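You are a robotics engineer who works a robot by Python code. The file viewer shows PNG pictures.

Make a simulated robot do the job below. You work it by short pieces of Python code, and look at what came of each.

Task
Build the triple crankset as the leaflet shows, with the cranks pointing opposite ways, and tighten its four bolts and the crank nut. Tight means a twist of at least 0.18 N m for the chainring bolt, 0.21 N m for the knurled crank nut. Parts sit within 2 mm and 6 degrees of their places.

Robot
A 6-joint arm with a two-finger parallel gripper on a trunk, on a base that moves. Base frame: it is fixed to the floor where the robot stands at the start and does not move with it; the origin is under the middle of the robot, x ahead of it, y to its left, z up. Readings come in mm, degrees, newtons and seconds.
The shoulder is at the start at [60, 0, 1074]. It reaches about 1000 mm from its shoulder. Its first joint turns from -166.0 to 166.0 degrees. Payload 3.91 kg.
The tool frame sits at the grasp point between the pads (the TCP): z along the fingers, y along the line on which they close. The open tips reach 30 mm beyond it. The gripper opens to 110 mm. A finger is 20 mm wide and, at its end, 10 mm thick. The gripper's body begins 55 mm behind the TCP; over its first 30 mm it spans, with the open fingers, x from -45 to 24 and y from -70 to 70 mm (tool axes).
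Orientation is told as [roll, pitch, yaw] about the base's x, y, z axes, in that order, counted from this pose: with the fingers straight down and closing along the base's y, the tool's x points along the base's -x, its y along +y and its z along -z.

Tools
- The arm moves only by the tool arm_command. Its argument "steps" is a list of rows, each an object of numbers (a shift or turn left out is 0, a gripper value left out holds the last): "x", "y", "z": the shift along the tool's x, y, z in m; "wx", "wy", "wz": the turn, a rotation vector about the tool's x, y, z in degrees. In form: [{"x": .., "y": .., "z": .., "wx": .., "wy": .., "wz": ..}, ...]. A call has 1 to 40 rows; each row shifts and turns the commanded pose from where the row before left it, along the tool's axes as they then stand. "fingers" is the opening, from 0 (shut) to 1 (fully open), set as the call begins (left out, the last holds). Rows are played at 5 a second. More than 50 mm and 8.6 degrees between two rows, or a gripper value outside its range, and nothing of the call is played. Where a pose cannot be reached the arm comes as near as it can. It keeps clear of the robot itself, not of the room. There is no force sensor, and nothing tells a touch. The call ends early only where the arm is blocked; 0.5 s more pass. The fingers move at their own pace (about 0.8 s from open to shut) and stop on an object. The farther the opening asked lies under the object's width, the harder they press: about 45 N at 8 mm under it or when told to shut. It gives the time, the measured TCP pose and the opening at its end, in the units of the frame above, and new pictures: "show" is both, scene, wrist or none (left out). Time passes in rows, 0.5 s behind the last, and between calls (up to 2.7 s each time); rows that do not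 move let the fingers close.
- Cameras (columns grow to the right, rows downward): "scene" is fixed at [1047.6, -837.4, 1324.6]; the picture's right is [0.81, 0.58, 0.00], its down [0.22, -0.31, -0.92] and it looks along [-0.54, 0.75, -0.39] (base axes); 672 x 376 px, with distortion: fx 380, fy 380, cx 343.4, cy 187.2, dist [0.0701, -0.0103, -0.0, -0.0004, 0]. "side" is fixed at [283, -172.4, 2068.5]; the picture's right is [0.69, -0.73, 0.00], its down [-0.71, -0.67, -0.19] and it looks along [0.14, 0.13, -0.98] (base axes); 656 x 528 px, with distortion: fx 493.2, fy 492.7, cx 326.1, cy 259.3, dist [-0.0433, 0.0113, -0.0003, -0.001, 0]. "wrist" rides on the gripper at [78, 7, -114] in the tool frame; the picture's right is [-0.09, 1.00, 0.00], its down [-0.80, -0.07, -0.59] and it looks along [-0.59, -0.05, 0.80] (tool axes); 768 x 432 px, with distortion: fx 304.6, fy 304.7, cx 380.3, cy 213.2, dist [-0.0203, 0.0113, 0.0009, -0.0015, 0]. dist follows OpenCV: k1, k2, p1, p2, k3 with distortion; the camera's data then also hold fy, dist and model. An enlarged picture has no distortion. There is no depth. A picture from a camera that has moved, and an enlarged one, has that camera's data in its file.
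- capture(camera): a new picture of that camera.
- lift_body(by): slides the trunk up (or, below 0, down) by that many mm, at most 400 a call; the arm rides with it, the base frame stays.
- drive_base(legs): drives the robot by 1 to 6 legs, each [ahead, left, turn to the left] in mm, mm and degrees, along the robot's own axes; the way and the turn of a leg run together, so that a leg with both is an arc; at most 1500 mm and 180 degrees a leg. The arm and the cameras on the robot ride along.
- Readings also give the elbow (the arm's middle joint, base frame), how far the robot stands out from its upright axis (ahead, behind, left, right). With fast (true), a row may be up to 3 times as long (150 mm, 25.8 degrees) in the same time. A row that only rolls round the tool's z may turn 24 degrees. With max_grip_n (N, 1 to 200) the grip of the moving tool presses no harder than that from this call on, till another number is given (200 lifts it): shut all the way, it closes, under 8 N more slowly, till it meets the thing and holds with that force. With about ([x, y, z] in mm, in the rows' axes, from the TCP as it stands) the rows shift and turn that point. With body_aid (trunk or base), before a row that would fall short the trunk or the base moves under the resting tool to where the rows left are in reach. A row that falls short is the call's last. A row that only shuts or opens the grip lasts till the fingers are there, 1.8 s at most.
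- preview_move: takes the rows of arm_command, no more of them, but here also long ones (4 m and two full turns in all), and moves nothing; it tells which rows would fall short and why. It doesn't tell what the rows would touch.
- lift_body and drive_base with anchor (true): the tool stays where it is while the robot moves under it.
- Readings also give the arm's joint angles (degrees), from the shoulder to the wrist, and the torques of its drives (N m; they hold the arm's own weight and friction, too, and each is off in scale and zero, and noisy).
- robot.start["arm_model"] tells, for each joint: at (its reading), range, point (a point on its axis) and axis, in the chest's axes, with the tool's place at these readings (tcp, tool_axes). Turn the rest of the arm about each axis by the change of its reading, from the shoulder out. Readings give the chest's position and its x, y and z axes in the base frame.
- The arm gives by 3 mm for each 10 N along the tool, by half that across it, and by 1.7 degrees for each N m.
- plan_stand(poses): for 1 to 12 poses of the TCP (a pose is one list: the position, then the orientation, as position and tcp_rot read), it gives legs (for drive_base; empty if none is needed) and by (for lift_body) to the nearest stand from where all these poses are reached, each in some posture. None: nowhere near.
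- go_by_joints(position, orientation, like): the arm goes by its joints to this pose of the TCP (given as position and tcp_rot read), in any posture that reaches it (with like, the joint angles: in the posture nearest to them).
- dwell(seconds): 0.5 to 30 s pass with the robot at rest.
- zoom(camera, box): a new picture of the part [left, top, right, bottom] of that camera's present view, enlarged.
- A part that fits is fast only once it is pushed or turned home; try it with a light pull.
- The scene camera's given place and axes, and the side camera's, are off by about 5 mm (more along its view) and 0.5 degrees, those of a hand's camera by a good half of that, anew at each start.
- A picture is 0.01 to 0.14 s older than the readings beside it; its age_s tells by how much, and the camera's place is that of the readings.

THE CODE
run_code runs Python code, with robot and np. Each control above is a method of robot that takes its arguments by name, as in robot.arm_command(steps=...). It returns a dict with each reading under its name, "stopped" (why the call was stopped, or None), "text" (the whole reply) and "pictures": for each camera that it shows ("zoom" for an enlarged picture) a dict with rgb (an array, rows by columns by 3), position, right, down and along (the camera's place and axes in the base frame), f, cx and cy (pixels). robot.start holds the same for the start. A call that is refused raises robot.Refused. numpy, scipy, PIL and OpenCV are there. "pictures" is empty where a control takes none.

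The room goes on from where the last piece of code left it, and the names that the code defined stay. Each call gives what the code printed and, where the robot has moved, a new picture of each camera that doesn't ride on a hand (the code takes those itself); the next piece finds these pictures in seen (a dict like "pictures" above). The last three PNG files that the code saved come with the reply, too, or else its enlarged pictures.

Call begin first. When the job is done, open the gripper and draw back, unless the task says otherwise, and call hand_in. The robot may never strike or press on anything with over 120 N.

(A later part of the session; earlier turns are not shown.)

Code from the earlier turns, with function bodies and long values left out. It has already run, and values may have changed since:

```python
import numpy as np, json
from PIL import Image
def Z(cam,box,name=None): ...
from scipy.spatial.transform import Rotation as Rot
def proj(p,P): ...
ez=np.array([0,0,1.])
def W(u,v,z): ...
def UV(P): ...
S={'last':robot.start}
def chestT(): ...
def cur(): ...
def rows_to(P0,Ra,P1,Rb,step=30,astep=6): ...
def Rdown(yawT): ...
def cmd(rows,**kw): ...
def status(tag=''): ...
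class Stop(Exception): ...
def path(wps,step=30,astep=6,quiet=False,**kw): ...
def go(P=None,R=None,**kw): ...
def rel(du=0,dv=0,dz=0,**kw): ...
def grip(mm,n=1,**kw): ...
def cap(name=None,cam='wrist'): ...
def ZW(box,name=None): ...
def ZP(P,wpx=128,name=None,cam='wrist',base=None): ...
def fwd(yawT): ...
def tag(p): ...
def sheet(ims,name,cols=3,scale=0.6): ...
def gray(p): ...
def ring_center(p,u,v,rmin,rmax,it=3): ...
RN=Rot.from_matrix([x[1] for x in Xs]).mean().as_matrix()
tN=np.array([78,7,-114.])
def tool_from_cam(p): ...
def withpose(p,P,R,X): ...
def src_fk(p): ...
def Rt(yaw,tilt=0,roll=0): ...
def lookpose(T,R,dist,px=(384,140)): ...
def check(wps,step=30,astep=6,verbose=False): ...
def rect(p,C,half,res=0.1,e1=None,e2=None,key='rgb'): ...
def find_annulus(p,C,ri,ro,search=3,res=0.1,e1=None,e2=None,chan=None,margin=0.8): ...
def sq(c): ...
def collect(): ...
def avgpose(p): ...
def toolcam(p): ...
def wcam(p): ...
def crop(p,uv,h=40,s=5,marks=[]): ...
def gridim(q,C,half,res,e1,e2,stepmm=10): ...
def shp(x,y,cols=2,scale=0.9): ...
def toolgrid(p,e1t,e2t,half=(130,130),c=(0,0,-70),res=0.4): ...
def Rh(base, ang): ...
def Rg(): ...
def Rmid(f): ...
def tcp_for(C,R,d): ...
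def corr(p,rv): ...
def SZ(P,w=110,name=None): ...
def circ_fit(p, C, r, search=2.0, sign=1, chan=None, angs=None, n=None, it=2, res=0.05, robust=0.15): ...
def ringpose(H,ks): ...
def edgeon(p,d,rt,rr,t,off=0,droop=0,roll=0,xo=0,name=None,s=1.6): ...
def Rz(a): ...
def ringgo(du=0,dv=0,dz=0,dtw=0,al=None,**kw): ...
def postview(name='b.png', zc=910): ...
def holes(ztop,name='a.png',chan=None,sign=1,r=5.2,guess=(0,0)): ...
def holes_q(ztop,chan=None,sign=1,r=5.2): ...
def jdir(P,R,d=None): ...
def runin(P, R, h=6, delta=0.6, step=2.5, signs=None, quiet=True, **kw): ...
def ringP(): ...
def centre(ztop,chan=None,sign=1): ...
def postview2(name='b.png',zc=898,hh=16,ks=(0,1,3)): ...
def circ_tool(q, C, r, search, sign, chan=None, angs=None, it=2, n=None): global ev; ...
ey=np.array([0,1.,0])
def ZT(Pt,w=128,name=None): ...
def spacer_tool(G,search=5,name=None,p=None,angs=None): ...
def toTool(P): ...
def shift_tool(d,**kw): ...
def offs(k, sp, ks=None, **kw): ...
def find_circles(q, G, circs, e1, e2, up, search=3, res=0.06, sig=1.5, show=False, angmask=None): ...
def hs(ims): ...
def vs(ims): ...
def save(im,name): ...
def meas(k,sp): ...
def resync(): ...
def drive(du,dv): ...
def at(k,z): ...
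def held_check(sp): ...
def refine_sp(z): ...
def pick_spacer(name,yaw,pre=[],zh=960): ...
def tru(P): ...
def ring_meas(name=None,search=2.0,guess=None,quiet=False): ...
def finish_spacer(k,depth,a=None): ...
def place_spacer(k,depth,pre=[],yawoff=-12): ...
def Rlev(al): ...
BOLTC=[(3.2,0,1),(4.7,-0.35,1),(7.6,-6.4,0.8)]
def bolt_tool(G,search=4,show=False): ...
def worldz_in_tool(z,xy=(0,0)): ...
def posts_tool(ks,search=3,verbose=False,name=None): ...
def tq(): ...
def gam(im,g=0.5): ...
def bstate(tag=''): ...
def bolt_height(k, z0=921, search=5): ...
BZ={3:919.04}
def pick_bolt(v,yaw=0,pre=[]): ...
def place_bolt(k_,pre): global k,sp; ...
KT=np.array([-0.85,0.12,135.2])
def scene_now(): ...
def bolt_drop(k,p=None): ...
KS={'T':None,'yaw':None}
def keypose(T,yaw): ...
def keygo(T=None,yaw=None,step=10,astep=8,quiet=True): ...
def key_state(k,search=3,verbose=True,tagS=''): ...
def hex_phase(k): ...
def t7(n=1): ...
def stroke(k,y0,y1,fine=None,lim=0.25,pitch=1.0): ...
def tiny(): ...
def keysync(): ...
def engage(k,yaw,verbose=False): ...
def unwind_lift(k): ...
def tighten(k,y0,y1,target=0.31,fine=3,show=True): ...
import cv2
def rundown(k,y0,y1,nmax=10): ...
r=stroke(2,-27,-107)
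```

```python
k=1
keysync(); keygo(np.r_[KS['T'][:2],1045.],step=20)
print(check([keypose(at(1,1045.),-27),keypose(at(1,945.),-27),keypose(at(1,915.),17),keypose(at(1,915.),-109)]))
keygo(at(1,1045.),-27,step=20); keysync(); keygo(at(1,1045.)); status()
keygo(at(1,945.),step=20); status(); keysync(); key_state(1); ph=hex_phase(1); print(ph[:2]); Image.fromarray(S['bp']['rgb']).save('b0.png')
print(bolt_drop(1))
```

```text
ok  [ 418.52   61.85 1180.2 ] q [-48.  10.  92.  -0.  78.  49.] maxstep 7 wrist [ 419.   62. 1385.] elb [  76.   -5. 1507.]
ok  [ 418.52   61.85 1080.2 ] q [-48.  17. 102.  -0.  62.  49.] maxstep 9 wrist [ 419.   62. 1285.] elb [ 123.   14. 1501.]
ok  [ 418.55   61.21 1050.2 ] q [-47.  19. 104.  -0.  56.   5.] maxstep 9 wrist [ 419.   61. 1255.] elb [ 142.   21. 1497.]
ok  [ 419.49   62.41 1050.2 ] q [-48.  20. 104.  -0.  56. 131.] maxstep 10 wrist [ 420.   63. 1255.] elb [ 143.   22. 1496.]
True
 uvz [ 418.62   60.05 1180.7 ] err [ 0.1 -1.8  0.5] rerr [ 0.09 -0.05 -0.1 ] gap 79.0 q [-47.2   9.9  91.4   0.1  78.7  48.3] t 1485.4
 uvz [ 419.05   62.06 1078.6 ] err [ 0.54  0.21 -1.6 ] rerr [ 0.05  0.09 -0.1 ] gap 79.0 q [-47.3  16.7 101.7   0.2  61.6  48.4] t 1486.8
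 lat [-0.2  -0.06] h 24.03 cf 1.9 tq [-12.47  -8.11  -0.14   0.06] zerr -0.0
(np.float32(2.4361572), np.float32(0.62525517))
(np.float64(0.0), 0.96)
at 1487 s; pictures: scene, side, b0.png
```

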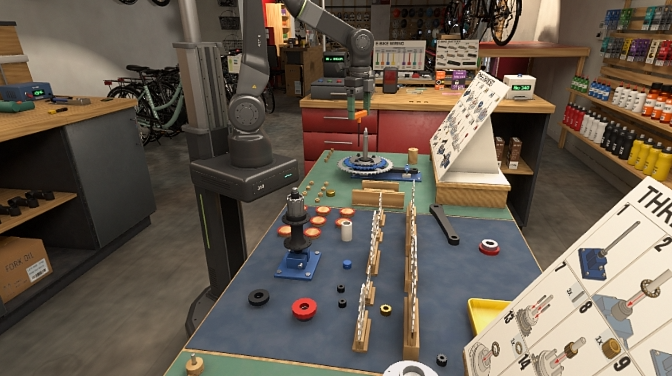

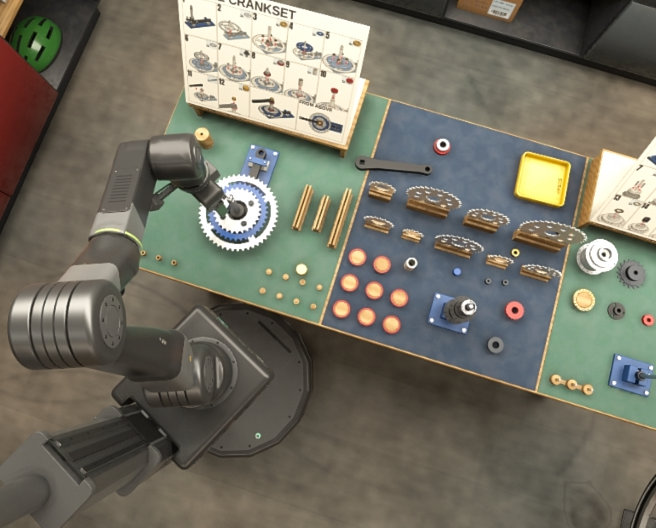

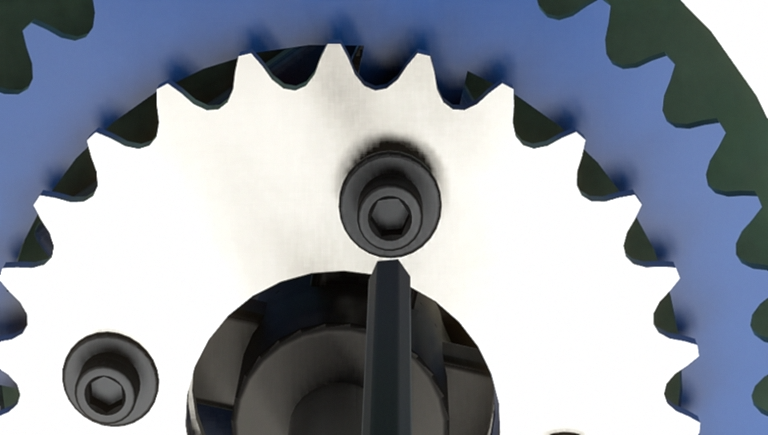

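```python
r=stroke(1,-27,-107); print(r); status()
if not r: rundown(1,17,-109,9)
status(); tiny()
```

```text
wiggle lat [-0.31 -0.23] h -1.65 cf 1.8 tq [-11.98  -7.56  -0.08   0.11] zerr 1.5
wiggle lat [-0.19  0.59] h -1.79 cf 2.0 tq [-12.87  -7.18  -0.16   0.1 ] zerr 1.3
wiggle lat [0.75 0.7 ] h -1.55 cf 1.8 tq [-12.56  -7.59  -0.12   0.11] zerr 1.6
bolt 1 drop 0.1 0.89 t7 mean/max 0.11 0.13
False
 uvz [ 420.26   62.25 1059.3 ] err [ 0.   -0.87  1.7 ] rerr [ 0.05 -0.22  0.4 ] gap 79.0 q [-47.5  18.6 103.3  -0.1  58.  125.5] t 1500.2
bolt 1 drop 0.55 0.93 t7 mean/max 0.1 0.12
bolt 1 drop 0.8 0.85 t7 mean/max 0.1 0.11
drift [-1.88  0.87  0.13]
wiggle lat [-0.14 -0.09] h -4.1 cf 2.1 tq [-12.13  -7.28  -0.31   0.15] zerr -1.1
bolt 1 drop 1.2 0.91 t7 mean/max 0.09 0.1
bolt 1 drop 1.5 0.83 t7 mean/max 0.08 0.09
bolt 1 drop 1.85 0.9 t7 mean/max 0.11 0.13
bolt 1 drop 2.15 0.78 t7 mean/max 0.11 0.13
bolt 1 drop 2.45 0.81 t7 mean/max 0.13 0.17
bolt 1 drop 2.85 0.69 t7 mean/max 0.11 0.13
bolt 1 drop 3.05 0.73 t7 mean/max 0.13 0.15
 uvz [ 419.68   62.2  1057.1 ] err [-0.55 -0.19  2.45] rerr [ 0.16 -0.15 -0.  ] gap 79.0 q [-47.3  19.  103.6   0.2  57.3 127.3] t 1614.0
at 1614 s; pictures: scene, side, a.png
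```

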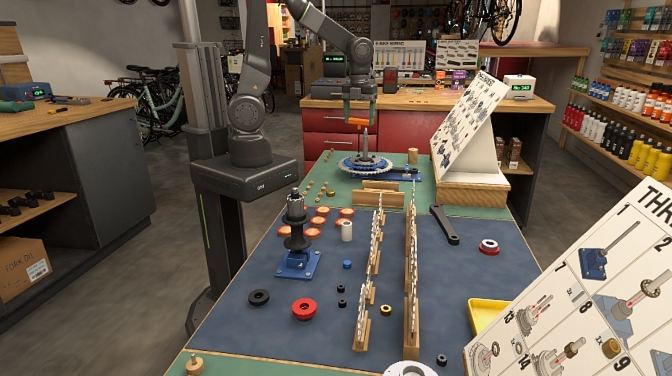

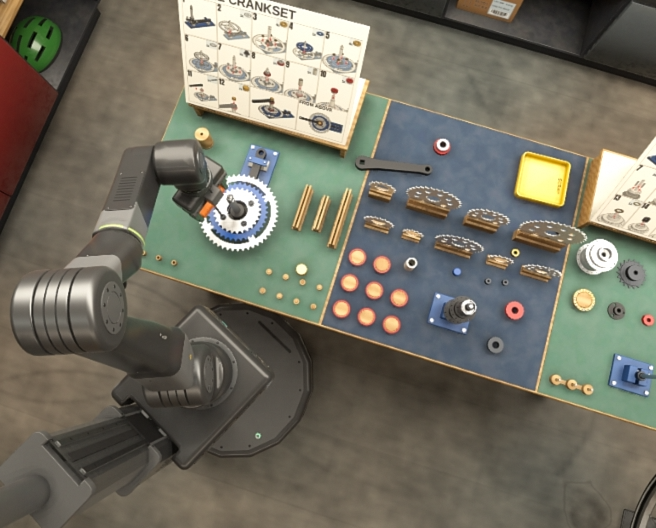

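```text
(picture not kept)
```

```python
for i,f in enumerate((14,6,4)):
    d=tighten(1,17,-109,target=0.31,fine=f)
    if d: break
status(); key_state(1); print(KS['yaw']); tiny()
```

```text
t7 [ 0.04 -0.04  0.01  0.04 -0.04 -0.03 -0.02  0.05 -0.03]
bolt 1 drop 3.45 turned 126 load -0.03 done False
t7 [ 0.02  0.01  0.03 -0.03  0.01  0.   -0.03  0.03 -0.01 -0.01  0.03  0.06  0.01 -0.03 -0.03 -0.01 -0.03 -0.03  0.03 -0.01  0.03]
bolt 1 drop 3.65 turned 126 load 0.03 done False
t7 [0.1  0.1  0.13 0.15 0.15 0.18 0.18 0.18 0.2  0.23 0.17 0.24 0.19 0.24 0.2  0.27 0.22 0.23 0.24 0.24 0.27 0.27 0.24 0.25]
bolt 1 drop 3.8 turned 126 load 0.25 done False
Traceback (most recent call last):
  File "code126", line 2, in <module>
    d=tighten(1,17,-109,target=0.31,fine=f)
  File "code114", line 18, in tighten
    unwind_lift(k); return done
    ~~~~~~~~~~~^^^
  File "code114", line 8, in unwind_lift
    if e<-3: raise Stop('key binds %.1f'%e)
             ^^^^^^^^^^^^^^^^^^^^^^^^^^^^^^
Stop: key binds -5.4
at 1693 s; pictures: scene, side, 3329_zoom.png, 3332_zoom.png, 3388_zoom.png
```

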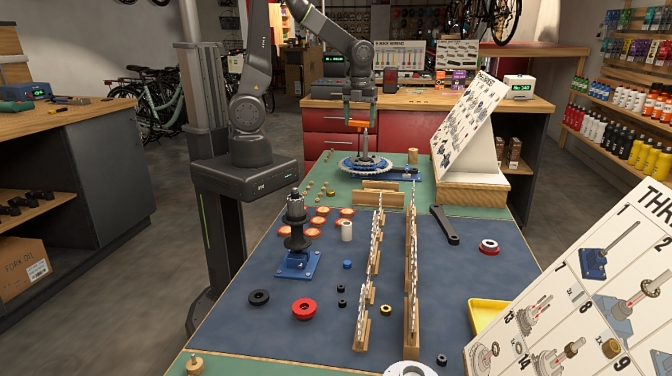

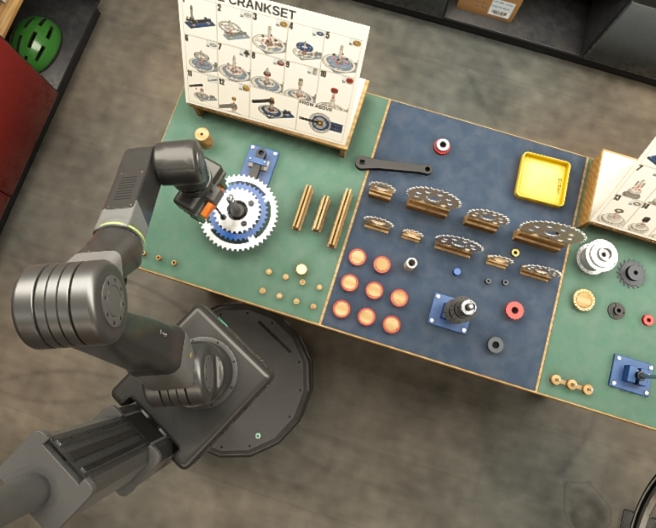

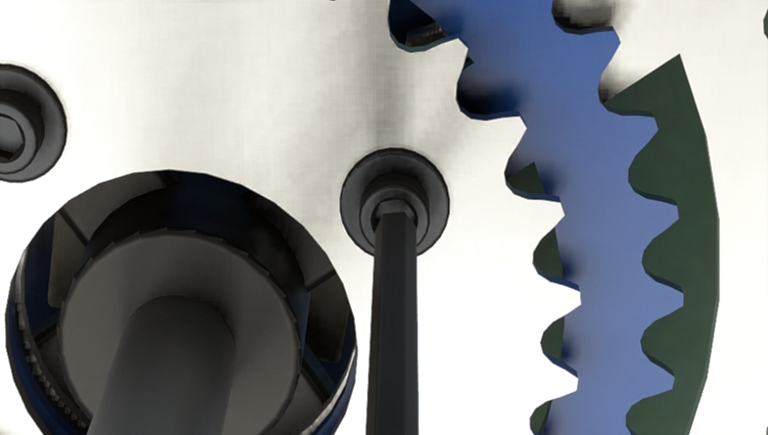

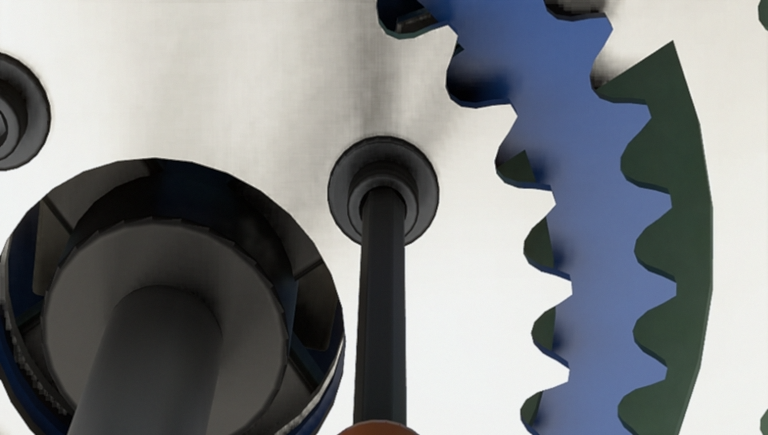

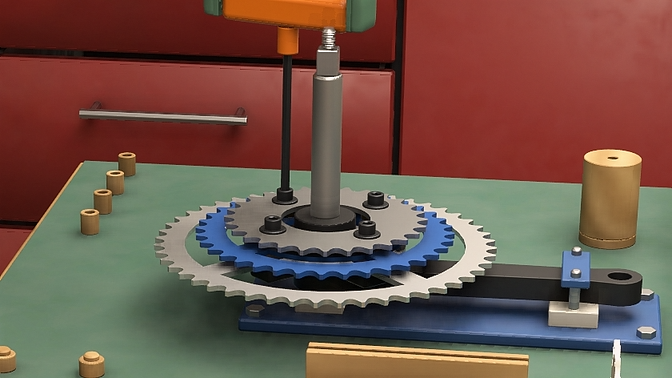

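```python
print(KS['yaw'],t7(4)); status()
keygo(KS['T']-ez*5.5,step=3)
for i in range(5):
    keygo(yaw=KS['yaw']+2,astep=2); v=t7(4); print(KS['yaw'],round(v,2))
    if v<0.13 and i>0: break
keygo(KS['T']+ez*(BZ[1]+3.5-KS['T'][2]),step=3); status(); key_state(1); tiny()
```

```text
-103 0.145
 uvz [ 420.79   64.   1054.6 ] err [0.66 2.5  0.7 ] rerr [-0.24 -0.15  0.2 ] gap 79.0 q [-47.8  19.2 103.5  -0.3  57.3 124.9] t 1694.1
-101 0.12
-99 0.12
 uvz [ 420.62   62.74 1054.7 ] err [0.55 1.25 0.8 ] rerr [-0.41 -0.04  0.1 ] gap 79.0 q [-47.6  19.2 103.4  -0.3  57.3 120.8] t 1699.6
 lat [-1.64 -0.25] h 3.93 cf 1.9 tq [-12.19  -8.01  -0.14   0.17] zerr 0.4
at 1700 s; pictures: scene, side, a.png
```

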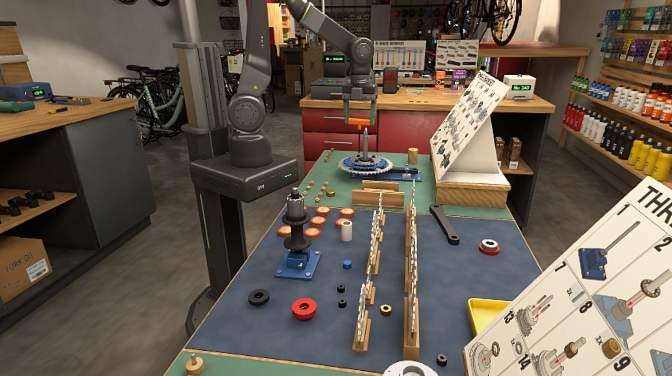

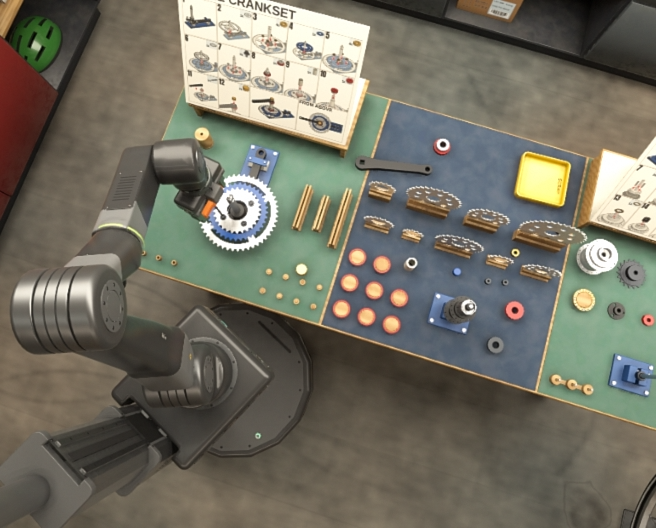

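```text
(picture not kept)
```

```python
def unwind_lift(k,minturn=6):
    y=KS['yaw']
    for i in range(10):
        if KS['yaw']-y>=minturn and t7(4)<0.135: break
        keygo(yaw=KS['yaw']+3,astep=3)
    keygo(yaw=KS['yaw']+2,astep=3)
    keygo(KS['T']+ez*(BZ[k]+3.5-KS['T'][2]),step=4)
    S['last']=robot.dwell(seconds=1.0)
    P,R=cur(); e=(P-S['P'])[2]
    if e<-3: raise Stop('key binds %.1f'%e)
d=tighten(1,-35,-109,target=0.31,fine=4)
status(); key_state(1); tiny()
```

```text
t7 [0.04 0.04 0.23 0.29 0.3  0.29 0.32]
bolt 1 drop 3.8 turned 28 load 0.32 done True
 uvz [ 418.51   62.55 1053.8 ] err [-0.77  1.51 -0.1 ] rerr [-0.17 -0.26  0.  ] gap 79.0 q [-47.7  18.7 104.2  -0.3  56.9  74. ] t 1722.7
 lat [0.99 0.7 ] h 3.55 cf 2.2 tq [-12.18  -7.43  -0.17   0.11] zerr 0.1
at 1723 s; pictures: scene, side, a.png
```

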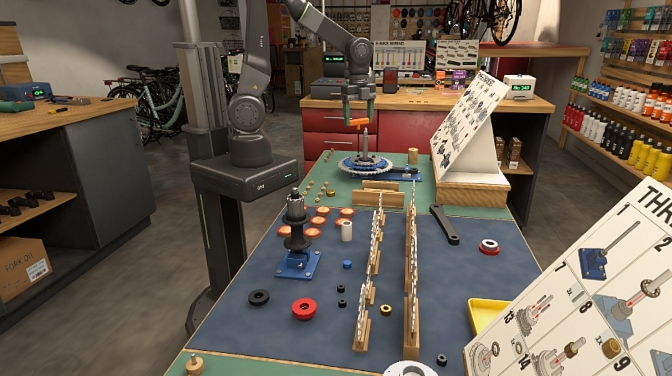

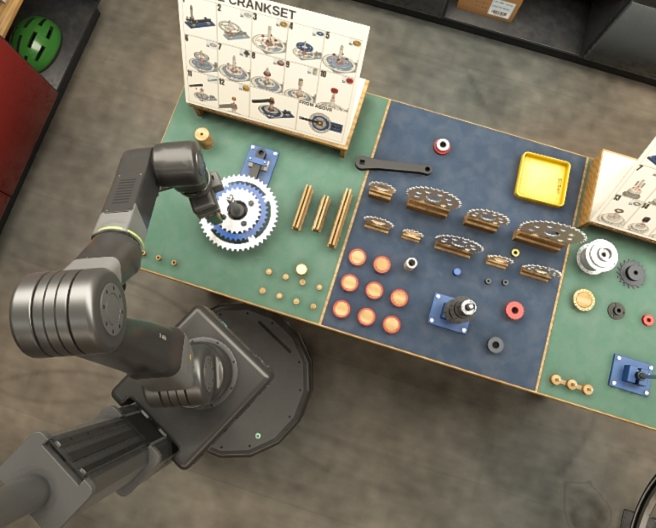

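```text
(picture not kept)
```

```python
def visit(k,yaw):
    keysync(); keygo(np.r_[KS['T'][:2],1045.],step=20)
    keygo(at(k,1045.),yaw,step=20); keysync(); keygo(at(k,1045.))
    keygo(at(k,942.),step=20); keysync(); key_state(k); ph=hex_phase(k); print('phase',ph[:2]); return (ph[0]+30)%60
k=0; ph=visit(0,60)
y0=ph+60*np.round((65-ph)/60); print(y0)
d=tighten(0,y0,y0-60,target=0.30,fine=3); status(); key_state(0); tiny()
```

```text
lat [-1.07  0.09] h 26.24 cf 2.2 tq [-11.54  -7.67  -0.22   0.16] zerr -0.0
phase (np.float32(26.594814), np.float32(0.65723956))
56.594814
t7 [0.06 0.04 0.06 0.2  0.18 0.24 0.22 0.27 0.22 0.21 0.22 0.2  0.21 0.23 0.23 0.22 0.27 0.24 0.28 0.34]
bolt 0 drop 4.05 turned 60.0 load 0.34 done True
 uvz [ 419.13    8.31 1053.3 ] err [-0.7   1.07 -0.35] rerr [ 0.21 -0.18 -0.49] gap 79.0 q [-39.4  18.2 105.1   0.1  56.3   9.3] t 1763.1
 lat [-1.05 -1.05] h 2.37 cf 2.2 tq [-11.96  -7.53  -0.14   0.11] zerr -1.1
at 1763 s; pictures: scene, side, a.png
```

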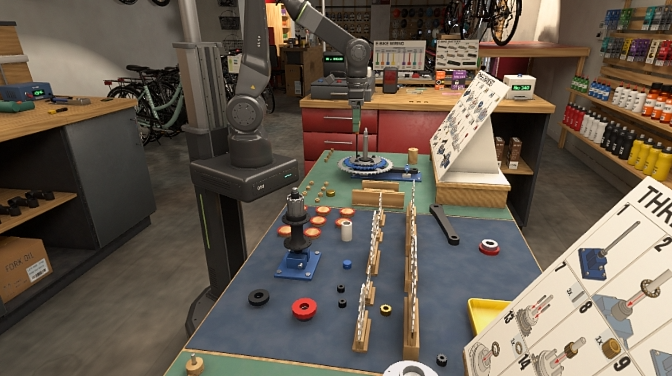

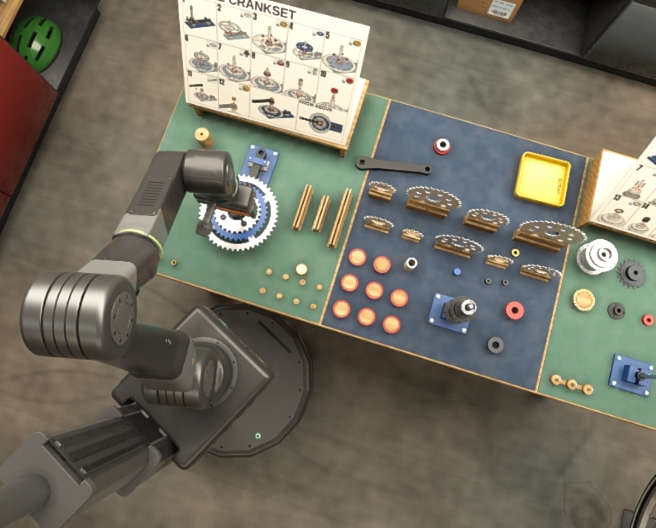

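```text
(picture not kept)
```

```python
k=3; ph=visit(3,70)
y0=ph+60*np.round((77-ph)/60); print(y0)
d=tighten(3,y0,-19,target=0.31,fine=3); status(); key_state(3); tiny()
```

```text
lat [-0.81 -0.39] h 25.12 cf 2.2 tq [-14.46  -7.88  -0.21   0.16] zerr 0.0
phase (np.float32(30.216576), np.float32(0.6414856))
60.216576
t7 [ 0.03 -0.08  0.07  0.08  0.22  0.26  0.26  0.28  0.21  0.27  0.24  0.25  0.24  0.28  0.26  0.23  0.27  0.29  0.31]
bolt 3 drop 3.9 turned 57.0 load 0.31 done True
 uvz [ 472.63   61.78 1054.6 ] err [-0.13 -0.12  0.8 ] rerr [ 0.18  0.14 -0.02] gap 79.0 q [-44.6  24.9  95.4   0.2  59.7   7.5] t 1803.8
 lat [0.86 0.09] h 4.02 cf 2.0 tq [-15.19  -7.77  -0.14   0.11] zerr 0.5
at 1804 s; pictures: scene, side, a.png
```

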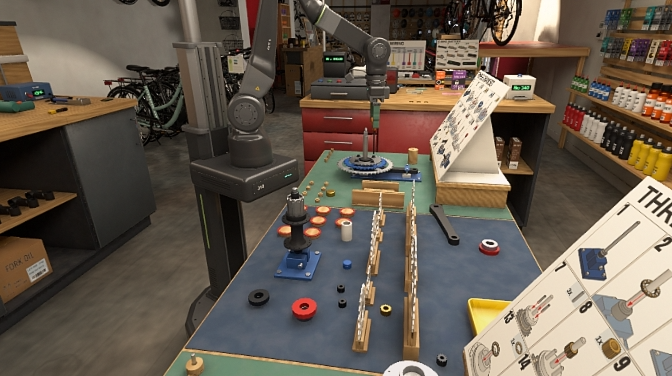

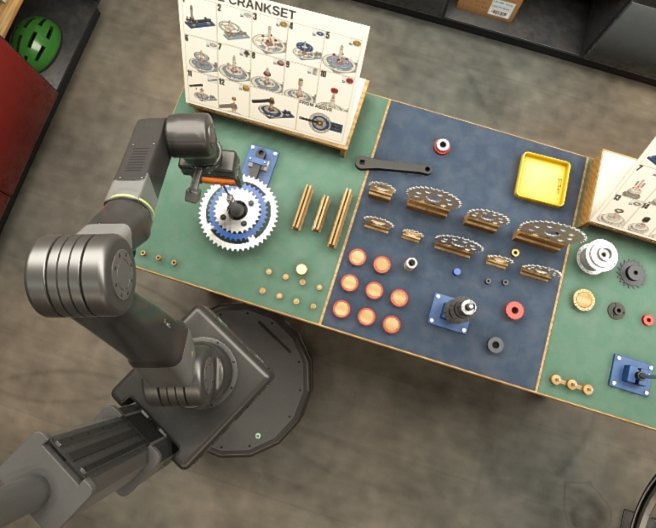

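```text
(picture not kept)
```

```python
for k in (2,1):
    ph=visit(k,-20)
    y0=ph+60*np.round((-14-ph)/60); print(y0)
    d=tighten(k,y0,-109,target=0.30,fine=3); status(); key_state(k)
tiny()
```

```text
lat [0.72 0.68] h 27.67 cf 2.3 tq [-14.66  -8.38  -0.06   0.08] zerr 0.0
phase (np.float32(14.795541), np.float32(0.65653515))
-15.20446
wiggle lat [ 0.91 -0.49] h -1.62 cf 1.7 tq [-15.39  -7.39  -0.19   0.11] zerr 1.3
wiggle lat [-0.1  -0.78] h -1.12 cf 2.1 tq [-14.69  -7.87  -0.22   0.06] zerr 1.8
wiggle lat [ 0.02 -0.93] h -1.42 cf 2.0 tq [-14.5   -7.85  -0.09   0.13] zerr 1.5
t7 [0.02 0.02 0.01 0.11 0.24 0.31]
bolt 2 drop 4.0 turned 18.0 load 0.31 done True
 uvz [ 472.62    7.62 1055.4 ] err [1.55 0.49 1.7 ] rerr [-0.23  0.22 -0.3 ] gap 79.0 q [-37.7  24.3  96.2  -0.2  59.7  37.3] t 1831.5
 lat [0.22 0.99] h 4.15 cf 2.1 tq [-14.88  -7.79  -0.1    0.12] zerr 0.6
 lat [ 0.75 -0.08] h 26.14 cf 2.2 tq [-12.12  -7.79  -0.16   0.16] zerr -0.0
phase (np.float32(43.593315), np.float32(0.6200223))
13.593315
t7 [-0.02  0.03 -0.01  0.16  0.23  0.27  0.26  0.31]
bolt 1 drop 3.85 turned 24.0 load 0.31 done True
 uvz [ 419.06   60.72 1054.7 ] err [0.7  0.43 0.85] rerr [-0.21  0.09 -0.19] gap 79.0 q [-47.4  19.  103.7  -0.1  57.3  18.3] t 1861.3
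 lat [-0.3   0.17] h 3.39 cf 2.1 tq [-12.4   -7.51  -0.14   0.11] zerr -0.1
at 1861 s; pictures: scene, side, a.png
```

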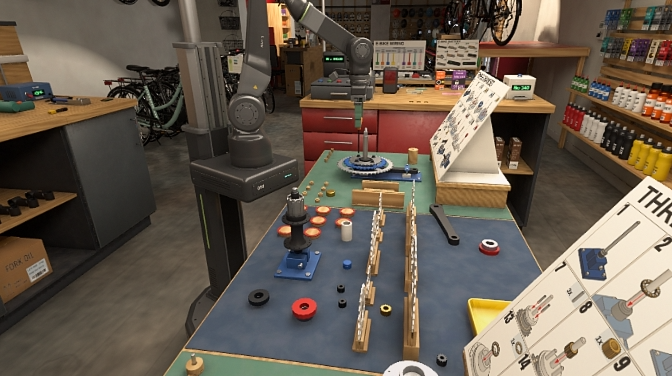

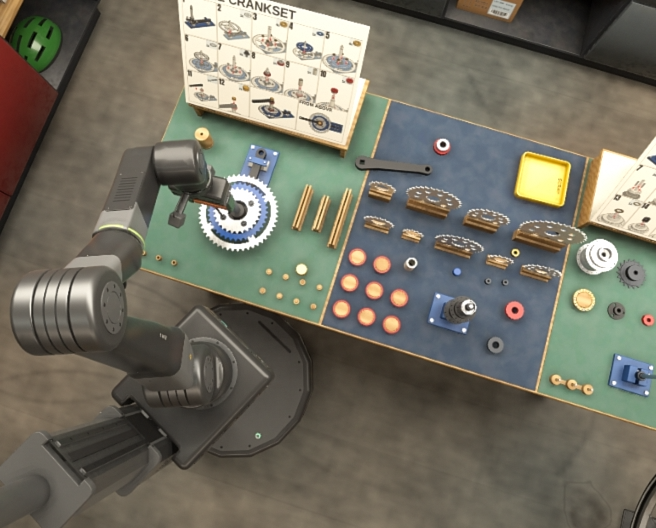

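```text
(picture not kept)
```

```python
keysync(); keygo(np.r_[KS['T'][:2],950.],step=15)
HOLE=W(611.4,189.4,903.)
print(check([keypose(W(419,189.4,950),0),keypose(HOLE+47*ez,0),keypose(HOLE-50*ez,0)]))
keygo(W(419,189.4,950),0,step=25); keygo(HOLE+47*ez,step=25); keysync(); keygo(HOLE+20*ez,step=10); keysync(); status()
b=cap('w.png'); P,R=avgpose(b); G=R.T@(HOLE-P); p=ZT(G,96); q=toolcam(p); im=p['rgb'].copy()
up=R.T@ez
for X,c in ((G,(255,0,0)),(KT,(0,255,0)),(KT-up*((KT-G)@up),(0,0,255))):
    u,v=proj(q,X)[0]; cv2.circle(im,(int(u),int(v)),3,c,-1)
Image.fromarray(im).save('h.png'); print(BOLTC)
```

```text
ok  [ 418.15  189.28 1085.2 ] q [-64.  22.  94.  -0.  64.  38.] maxstep 7 wrist [ 418.  189. 1290.] elb [ 140.   54. 1492.]
ok  [ 610.55  189.28 1085.2 ] q [-52.  42.  61.  -0.  76.  26.] maxstep 9 wrist [ 611.  189. 1290.] elb [ 279.   98. 1425.]
ok  [610.55 189.28 988.2 ] q [-52.  49.  68.  -0.  64.  26.] maxstep 6 wrist [ 611.  189. 1193.] elb [ 311.  114. 1396.]
True
 uvz [ 610.18  191.81 1058.3 ] err [0.39 0.33 0.07] rerr [-0.14 -0.01 -0.03] gap 79.0 q [-52.3  43.6  63.7  -0.1  72.6  26.8] t 1867.4
[(3.2, 0, 1), (4.7, -0.35, 1), (7.6, -6.4, 0.8)]
at 1867 s; pictures: scene, side, w.png, h.png
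```

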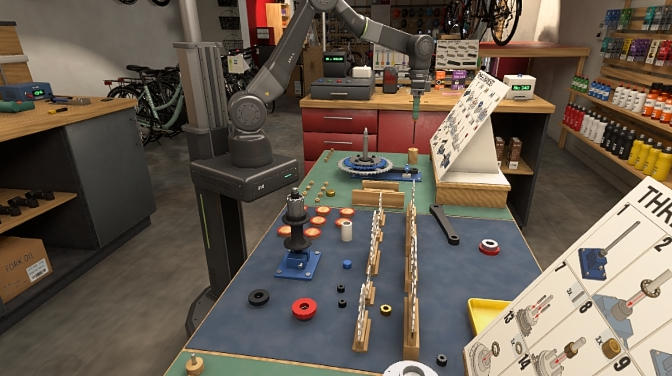

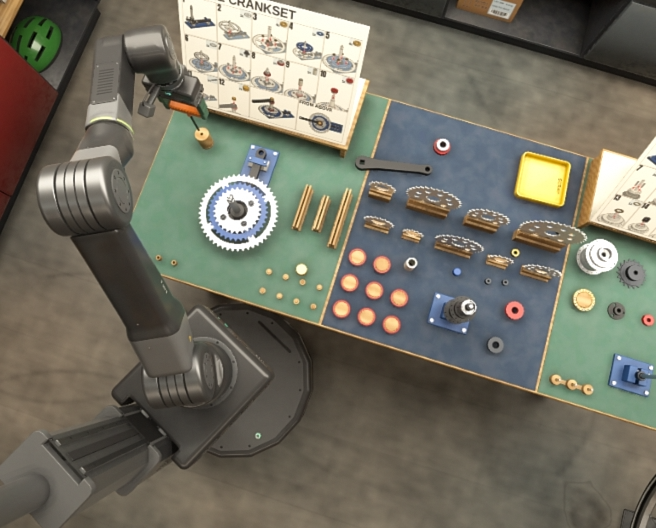

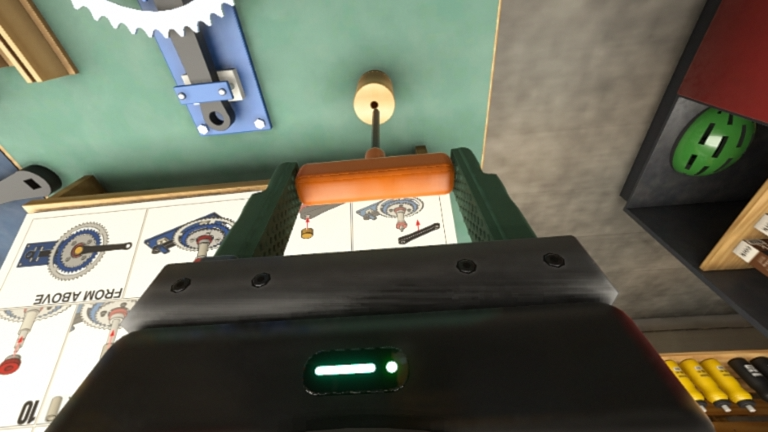

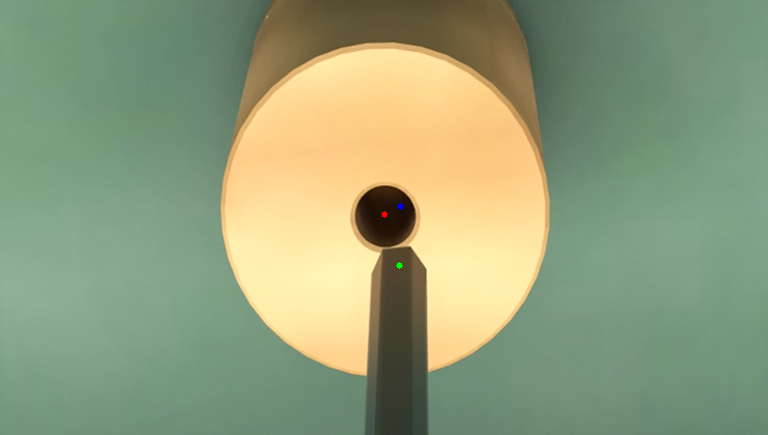

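```python
HC=[(3.3,-0.4,1),(17.3,0,1),(17.9,-0.6,0.7)]
def hole_state(show=False):
    b=cap(); P,R=avgpose(b); up=R.T@ez; G=R.T@(HOLE-P); p=ZT(G,96); q=toolcam(p)
    e1=np.cross(ey,up); e1/=np.linalg.norm(e1); e2=np.cross(up,e1)
    C,sc,cf,im=find_circles(q,G,HC,e1,e2,up,search=3,show=True); S['him']=im; S['hp']=p
    d=C-KT; h=-d@up; lat=R@(d+h*up); print('lat',UV(lat)[:2],'h',round(h,2),'cf',round(cf,1),'tq',tq(),'zerr',round((P+R@KT)[2]-KS['T'][2],1)); return lat,h,cf
lat,h,cf=hole_state(); Image.fromarray(S['him']).save('h0.png')
keygo(KS['T']+lat-ez*(h-3),step=6)
for it in range(6):
    lat,h,cf=hole_state()
    if np.linalg.norm(lat)<0.5 and h<3: break
    keygo(KS['T']+lat*0.6-ez*(h-1.5)*0.7)
keygo(KS['T']+lat*0.6-ez*(h+4),step=1.4); lat,h,cf=hole_state(); Image.fromarray(S['hp']['rgb']).save('h1.png')
```

```text
Traceback (most recent call last):
  File "code133", line 3, in hole_state
    b=cap(); P,R=avgpose(b); up=R.T@ez; G=R.T@(HOLE-P); p=ZT(G,96); q=toolcam(p)
                                                          ~~^^^^^^
  File "code46", line 9, in ZT
    b=dict(f=304.6,fy=304.7,cx=380.3,cy=213.2,dist=np.array([-0.0203,0.0113,0.0009,-0.0015,0])); u,v=proj(toolcam(b),Pt)[0]; h=w*9/16
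                                                                                                          ~~~~~~~^^^
  File "code19", line 2, in toolcam
    def toolcam(p): return withpose(p,np.zeros(3),np.eye(3),X)
                           ~~~~~~~~^^^^^^^^^^^^^^^^^^^^^^^^^^^
  File "code13", line 5, in withpose
    q=dict(p); Rc=R@Rot.from_rotvec(X[3:6]).as_matrix()@RN
                    ~~~~~~~~~~~~~~~^^^^^^^^
ValueError: Expected `rot_vec` to have shape (3,) or (N, 3), got (0,)
at 1867 s; pictures: none, as the robot has not moved
```

```python
Rc=np.array([q['right'],q['down'],q['along']]).T
X=np.r_[q['position']-tN,Rot.from_matrix(Rc@RN.T).as_rotvec()]; XCAL=X.copy(); print([round(float(x),5) for x in X])
q2=toolcam(p); print(np.abs(q2['position']-q['position']).max(),np.abs(q2['right']-q['right']).max(),np.abs(q2['along']-q['along']).max())
lat,h,cf=hole_state(); Image.fromarray(S['him']).save('h0.png')
assert np.linalg.norm(lat)<4 and 15<h<25
keygo(KS['T']+lat-ez*(h-3),step=6)
for it in range(6):
    lat,h,cf=hole_state()
    if np.linalg.norm(lat)<0.5 and h<3: break
    keygo(KS['T']+lat*0.6-ez*(h-1.5)*0.7)
keygo(KS['T']+lat*0.6-ez*(h+4),step=1.4); lat,h,cf=hole_state(); Image.fromarray(S['hp']['rgb']).save('h1.png')
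```

```text
[1.19986, 2.12126, -0.88488, -0.00635, -0.00031, 6e-05]
0.0 8.673617379884035e-18 0.0
lat [ 1.01 -1.86] h 20.03 cf 2.7 tq [-24.09  -9.2   -0.05   0.11] zerr -0.0
lat [ 0.19 -2.23] h 4.91 cf 2.4 tq [-24.19  -8.55  -0.12   0.15] zerr 1.9
lat [-0.54 -0.62] h 2.16 cf 2.3 tq [-23.35  -9.07  -0.09   0.16] zerr 1.5
lat [-0.42 -0.23] h 1.67 cf 2.3 tq [-24.31  -8.57  -0.18   0.07] zerr 1.5
lat [ 0.31 -0.38] h -4.71 cf 1.6 tq [-24.06  -8.58  -0.2    0.13] zerr 0.8
at 1872 s; pictures: scene, side, h0.png, h1.png
```

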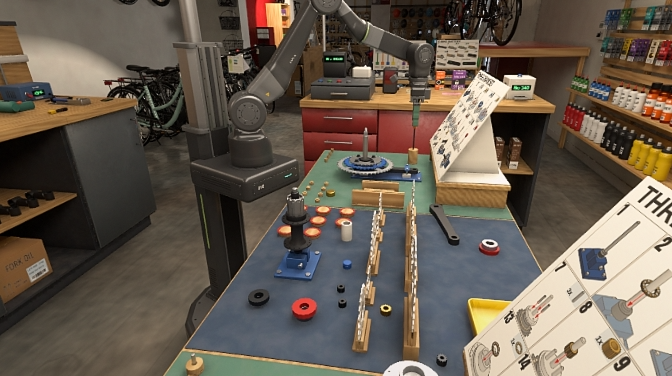

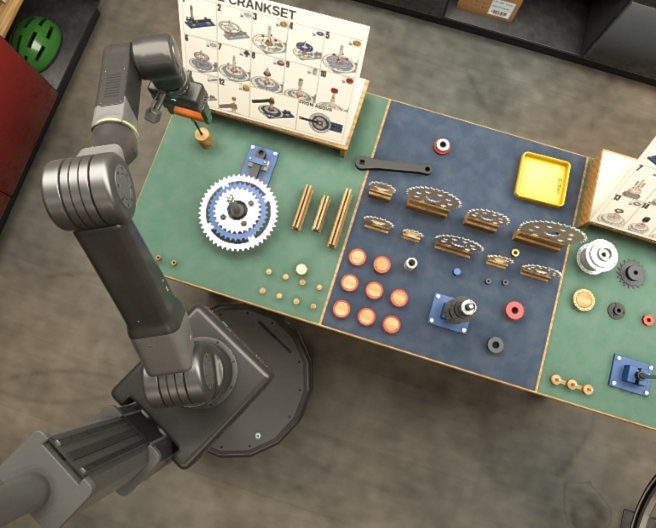

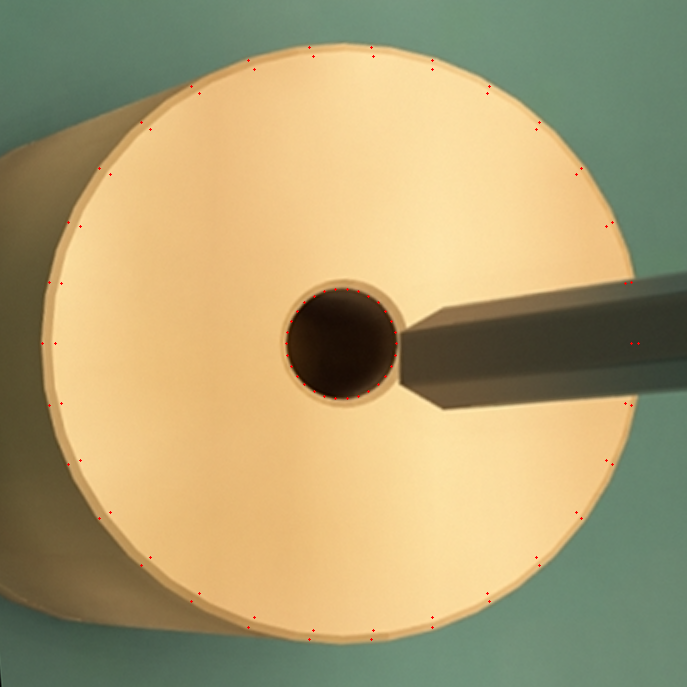

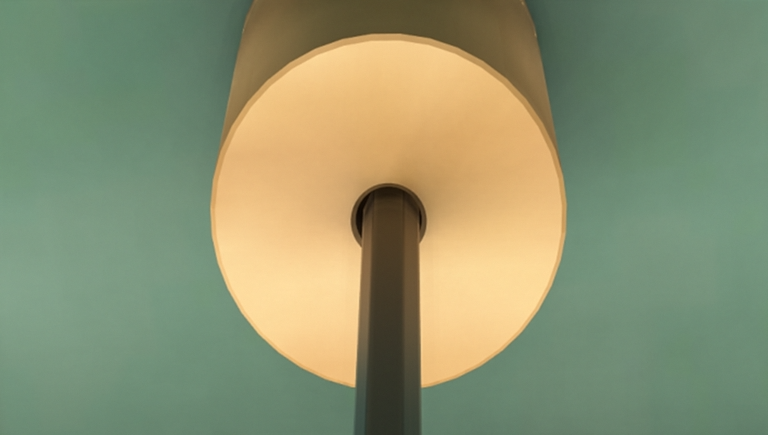

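```python
for i in range(3):
    P,R=cur(); dz=min(15,(P+R@KT)[2]-854.0)
    keygo(KS['T']+lat*0.5-ez*dz,step=4); lat,h,cf=hole_state(); status()
    if (cur()[0]-S['P'])[2]>3.5: print('resist'); break
Image.fromarray(S['hp']['rgb']).save('h1.png')
```

```text
lat [-0.26 -0.33] h -19.84 cf 2.0 tq [-24.38  -8.62  -0.21   0.11] zerr 0.7
 uvz [ 610.78  188.73 1018.9 ] err [0.28 1.15 1.22] rerr [0.3 0.2 0.3] gap 79.0 q [-51.9  46.1  66.1   0.4  67.7  25.6] t 1872.6
lat [-0.14 -0.06] h -33.98 cf 1.5 tq [-24.95  -8.45  -0.15   0.12] zerr 1.5
 uvz [ 611.49  188.6  1004.  ] err [1.13 1.18 1.32] rerr [0.3 0.2 0.3] gap 79.0 q [-51.9  47.1  66.9   0.4  65.8  25.6] t 1873.8
lat [-0.48 -0.22] h -49.5 cf 1.9 tq [-24.45  -7.98  -0.2    0.14] zerr 0.8
 uvz [610.82 188.82 989.3 ] err [0.53 1.43 1.42] rerr [0.3 0.2 0.3] gap 79.0 q [-51.9  48.1  67.6   0.4  64.2  25.6] t 1874.8
at 1875 s; pictures: scene, side, h1.png
```

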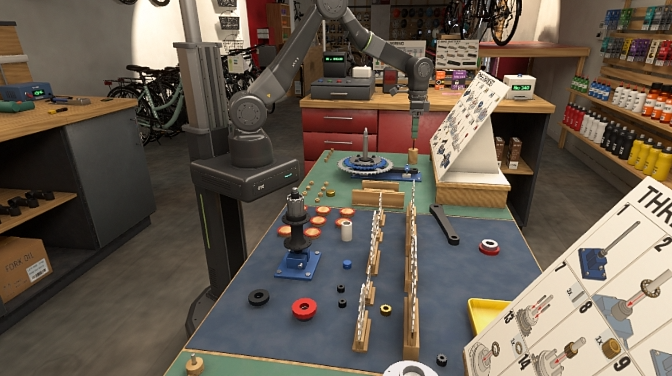

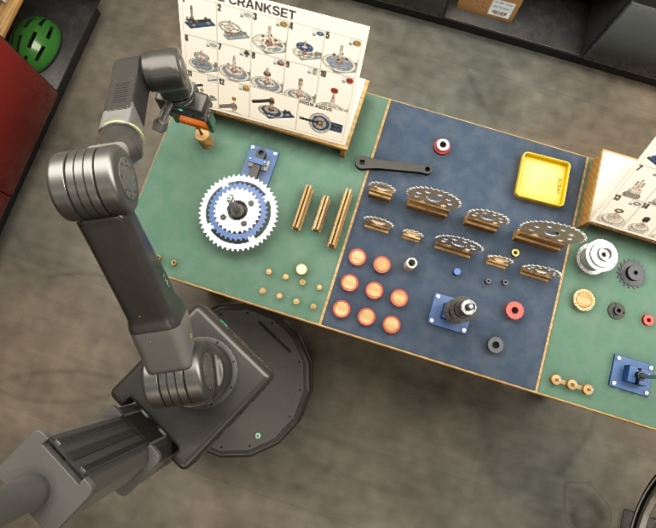

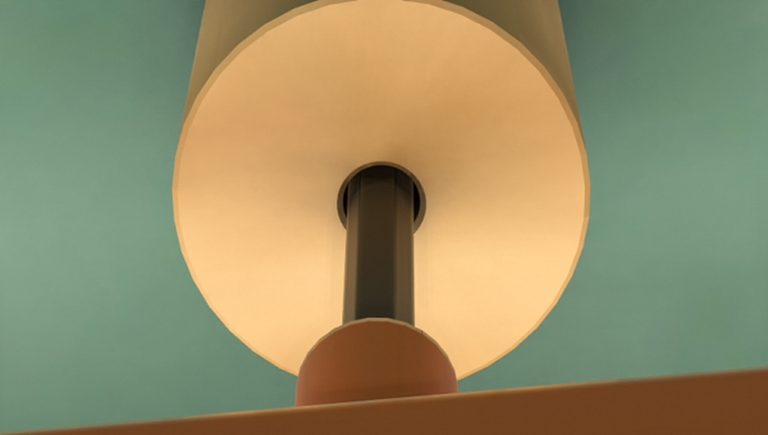

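```python
grip(85); grip(100); rel(0,0,95,step=15); rel(-80,0,10); status()
cap('w.png')
Z('side',[180,60,290,150],'l1.png'); Z('side',[265,60,375,150],'l2.png')
```

```text
gap 84.6
gap 100.0
 uvz [ 611.77  187.57 1084.5 ] err [1.47 0.19 1.62] rerr [0.2 0.3 0.3] gap 100.0 q [-51.7  42.3  61.5   0.4  76.2  25.5] t 1878.3
 uvz [ 530.77  187.86 1093.2 ] err [0.48 0.48 0.32] rerr [0.2 0.  0.2] gap 100.0 q [-55.8  32.5  76.4   0.2  70.8  29.6] t 1879.4
 uvz [ 530.77  187.86 1093.2 ] err [0.48 0.48 0.32] rerr [0.2 0.  0.2] gap 100.0 q [-55.8  32.5  76.4   0.2  70.8  29.6] t 1879.4
at 1879 s; pictures: scene, side, w.png, l1.png, l2.png
```

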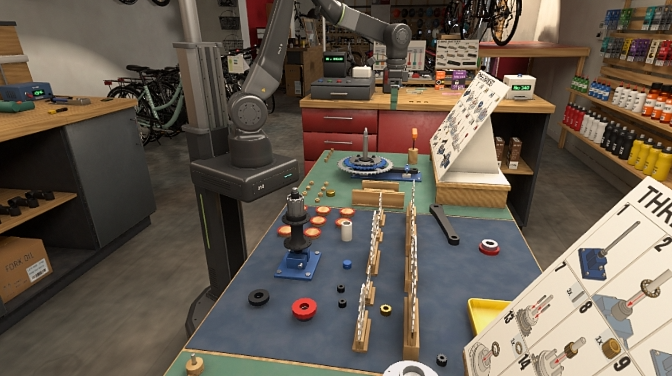

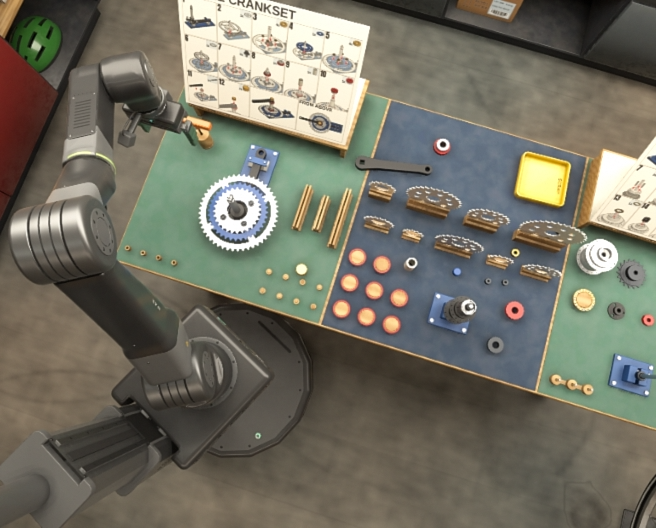

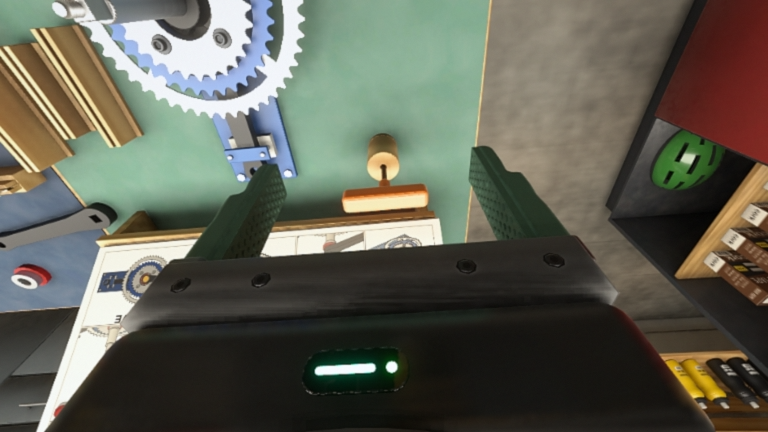

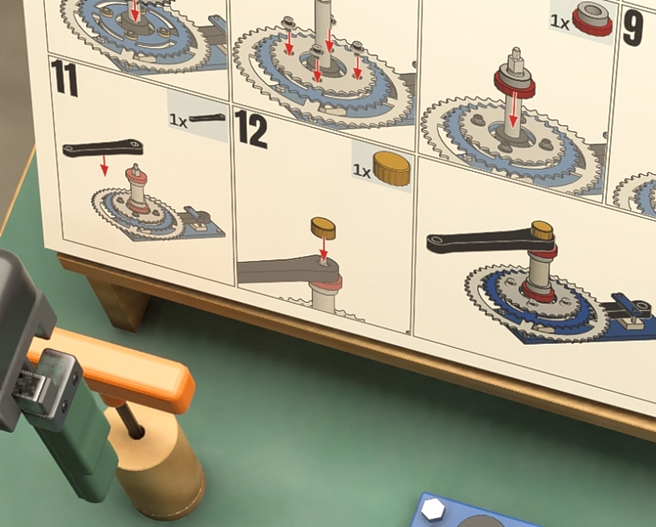

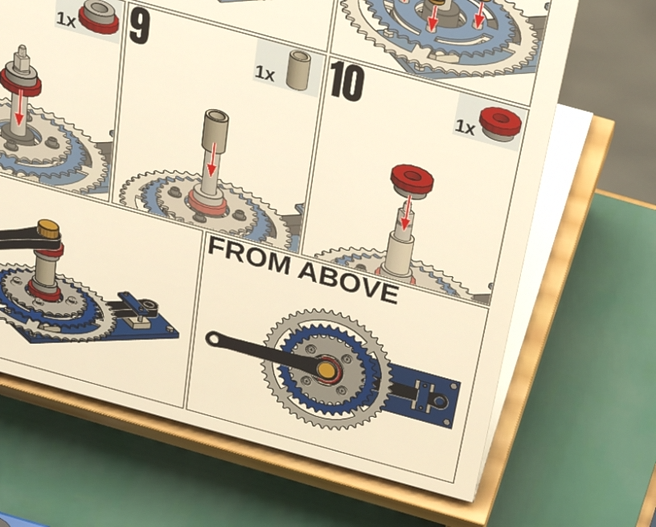

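```python
resync(); go(W(420,45,1170),Rt(0)); drive(0,-340)
CUP1=W(780,-411,870)
print(check([(W(500,-330,1170),Rt(0)),(W(760,-411,1100),Rt(-90,-30)),(W(780,-423,950),Rt(-90,-30)),(W(780,-423,888),Rt(-90,-30))]))
for yw in (-90,-45,0,45,90,135):
    print(yw); check([(W(446,35,1170),Rt(yw,-30)),(W(446,35,945),Rt(yw,-30))])
```

```text
uvz [ 418.71   46.41 1171.5 ] err [-1.29  1.41  1.5 ] rerr [ 0.   0.1 -0.1] gap 100.0 q [-45.2  10.1  92.9   0.   77.   19.4] t 1881.8
None
base uv [   4.87 -328.95    0.  ] 0.7
 uvz [ 422.45 -295.25 1170.9 ] err [ 0.52 -0.01  0.65] rerr [ 0.01 -0.02 -0.02] gap 100.0 q [-45.2  10.2  92.9   0.1  76.9  19.5] t 1883.9
ok  [ 500. -330. 1170.] q [-38.  20.  82.  -0.  79.  12.] maxstep 6 wrist [ 500. -330. 1375.] elb [ 151. -340. 1495.]
ok  [ 760. -411. 1100.] q [-18.  61.  23.  30.  99.  86.] maxstep 9 wrist [ 760. -513. 1278.] elb [ 405. -408. 1324.]
ok  [ 780. -423.  950.] q [-17.  72.  25.  29.  88.  79.] maxstep 4 wrist [ 780. -525. 1128.] elb [ 445. -418. 1252.]
ok  [ 780. -423.  888.] q [-17.  77.  25.  30.  84.  77.] maxstep 2 wrist [ 780. -525. 1066.] elb [ 457. -420. 1221.]
True
-90
ok  [ 446.   35. 1170.] q [-69.  26.  74.  24.  61. 126.] maxstep 11 wrist [ 446.  -67. 1348.] elb [ 158. -262. 1483.]
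ok  [446.  35. 945.] q [-68.  44.  85.  38.  36. 104.] maxstep 7 wrist [ 446.  -67. 1123.] elb [ 247. -182. 1419.]
-45
ok  [ 446.   35. 1170.] q [-66.  35.  58.  30.  89.  84.] maxstep 12 wrist [ 519.  -37. 1348.] elb [ 213. -225. 1453.]
ok  [446.  35. 945.] q [-66.  51.  71.  33.  65.  69.] maxstep 7 wrist [ 519.  -37. 1123.] elb [ 285. -165. 1385.]
0
ok  [ 446.   35. 1170.] q [-70.  45.  44.  22. 112.  49.] maxstep 11 wrist [ 549.   35. 1348.] elb [ 247. -174. 1414.]
ok  [446.  35. 945.] q [-70.  58.  58.  20.  87.  39.] maxstep 7 wrist [ 549.   35. 1123.] elb [ 297. -125. 1345.]
45
BAD [ 446.   35. 1170.] q [-76.  49.  39.   3. 121.   7.] maxstep 14 wrist [ 518.  108. 1348.] elb [ 240. -132. 1392.]
ok  [446.  35. 945.] q [-76.  61.  54.   3.  94.   5.] maxstep 8 wrist [ 518.  108. 1123.] elb [ 278.  -86. 1325.]
90
ok  [ 446.   35. 1170.] q [-83.  46.  49. -17. 110. -35.] maxstep 8 wrist [ 446.  138. 1348.] elb [ 202. -129. 1409.]
ok  [446.  35. 945.] q [-83.  59.  63. -16.  84. -27.] maxstep 7 wrist [ 446.  138. 1123.] elb [ 238.  -72. 1340.]
135
ok  [ 446.   35. 1170.] q [-87.  37.  67. -29.  87. -69.] maxstep 8 wrist [ 374.  108. 1348.] elb [ 158. -169. 1449.]
ok  [446.  35. 945.] q [-87.  52.  81. -33.  61. -54.] maxstep 7 wrist [ 374.  108. 1123.] elb [ 204.  -89. 1378.]
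at 1884 s; pictures: scene, side
```

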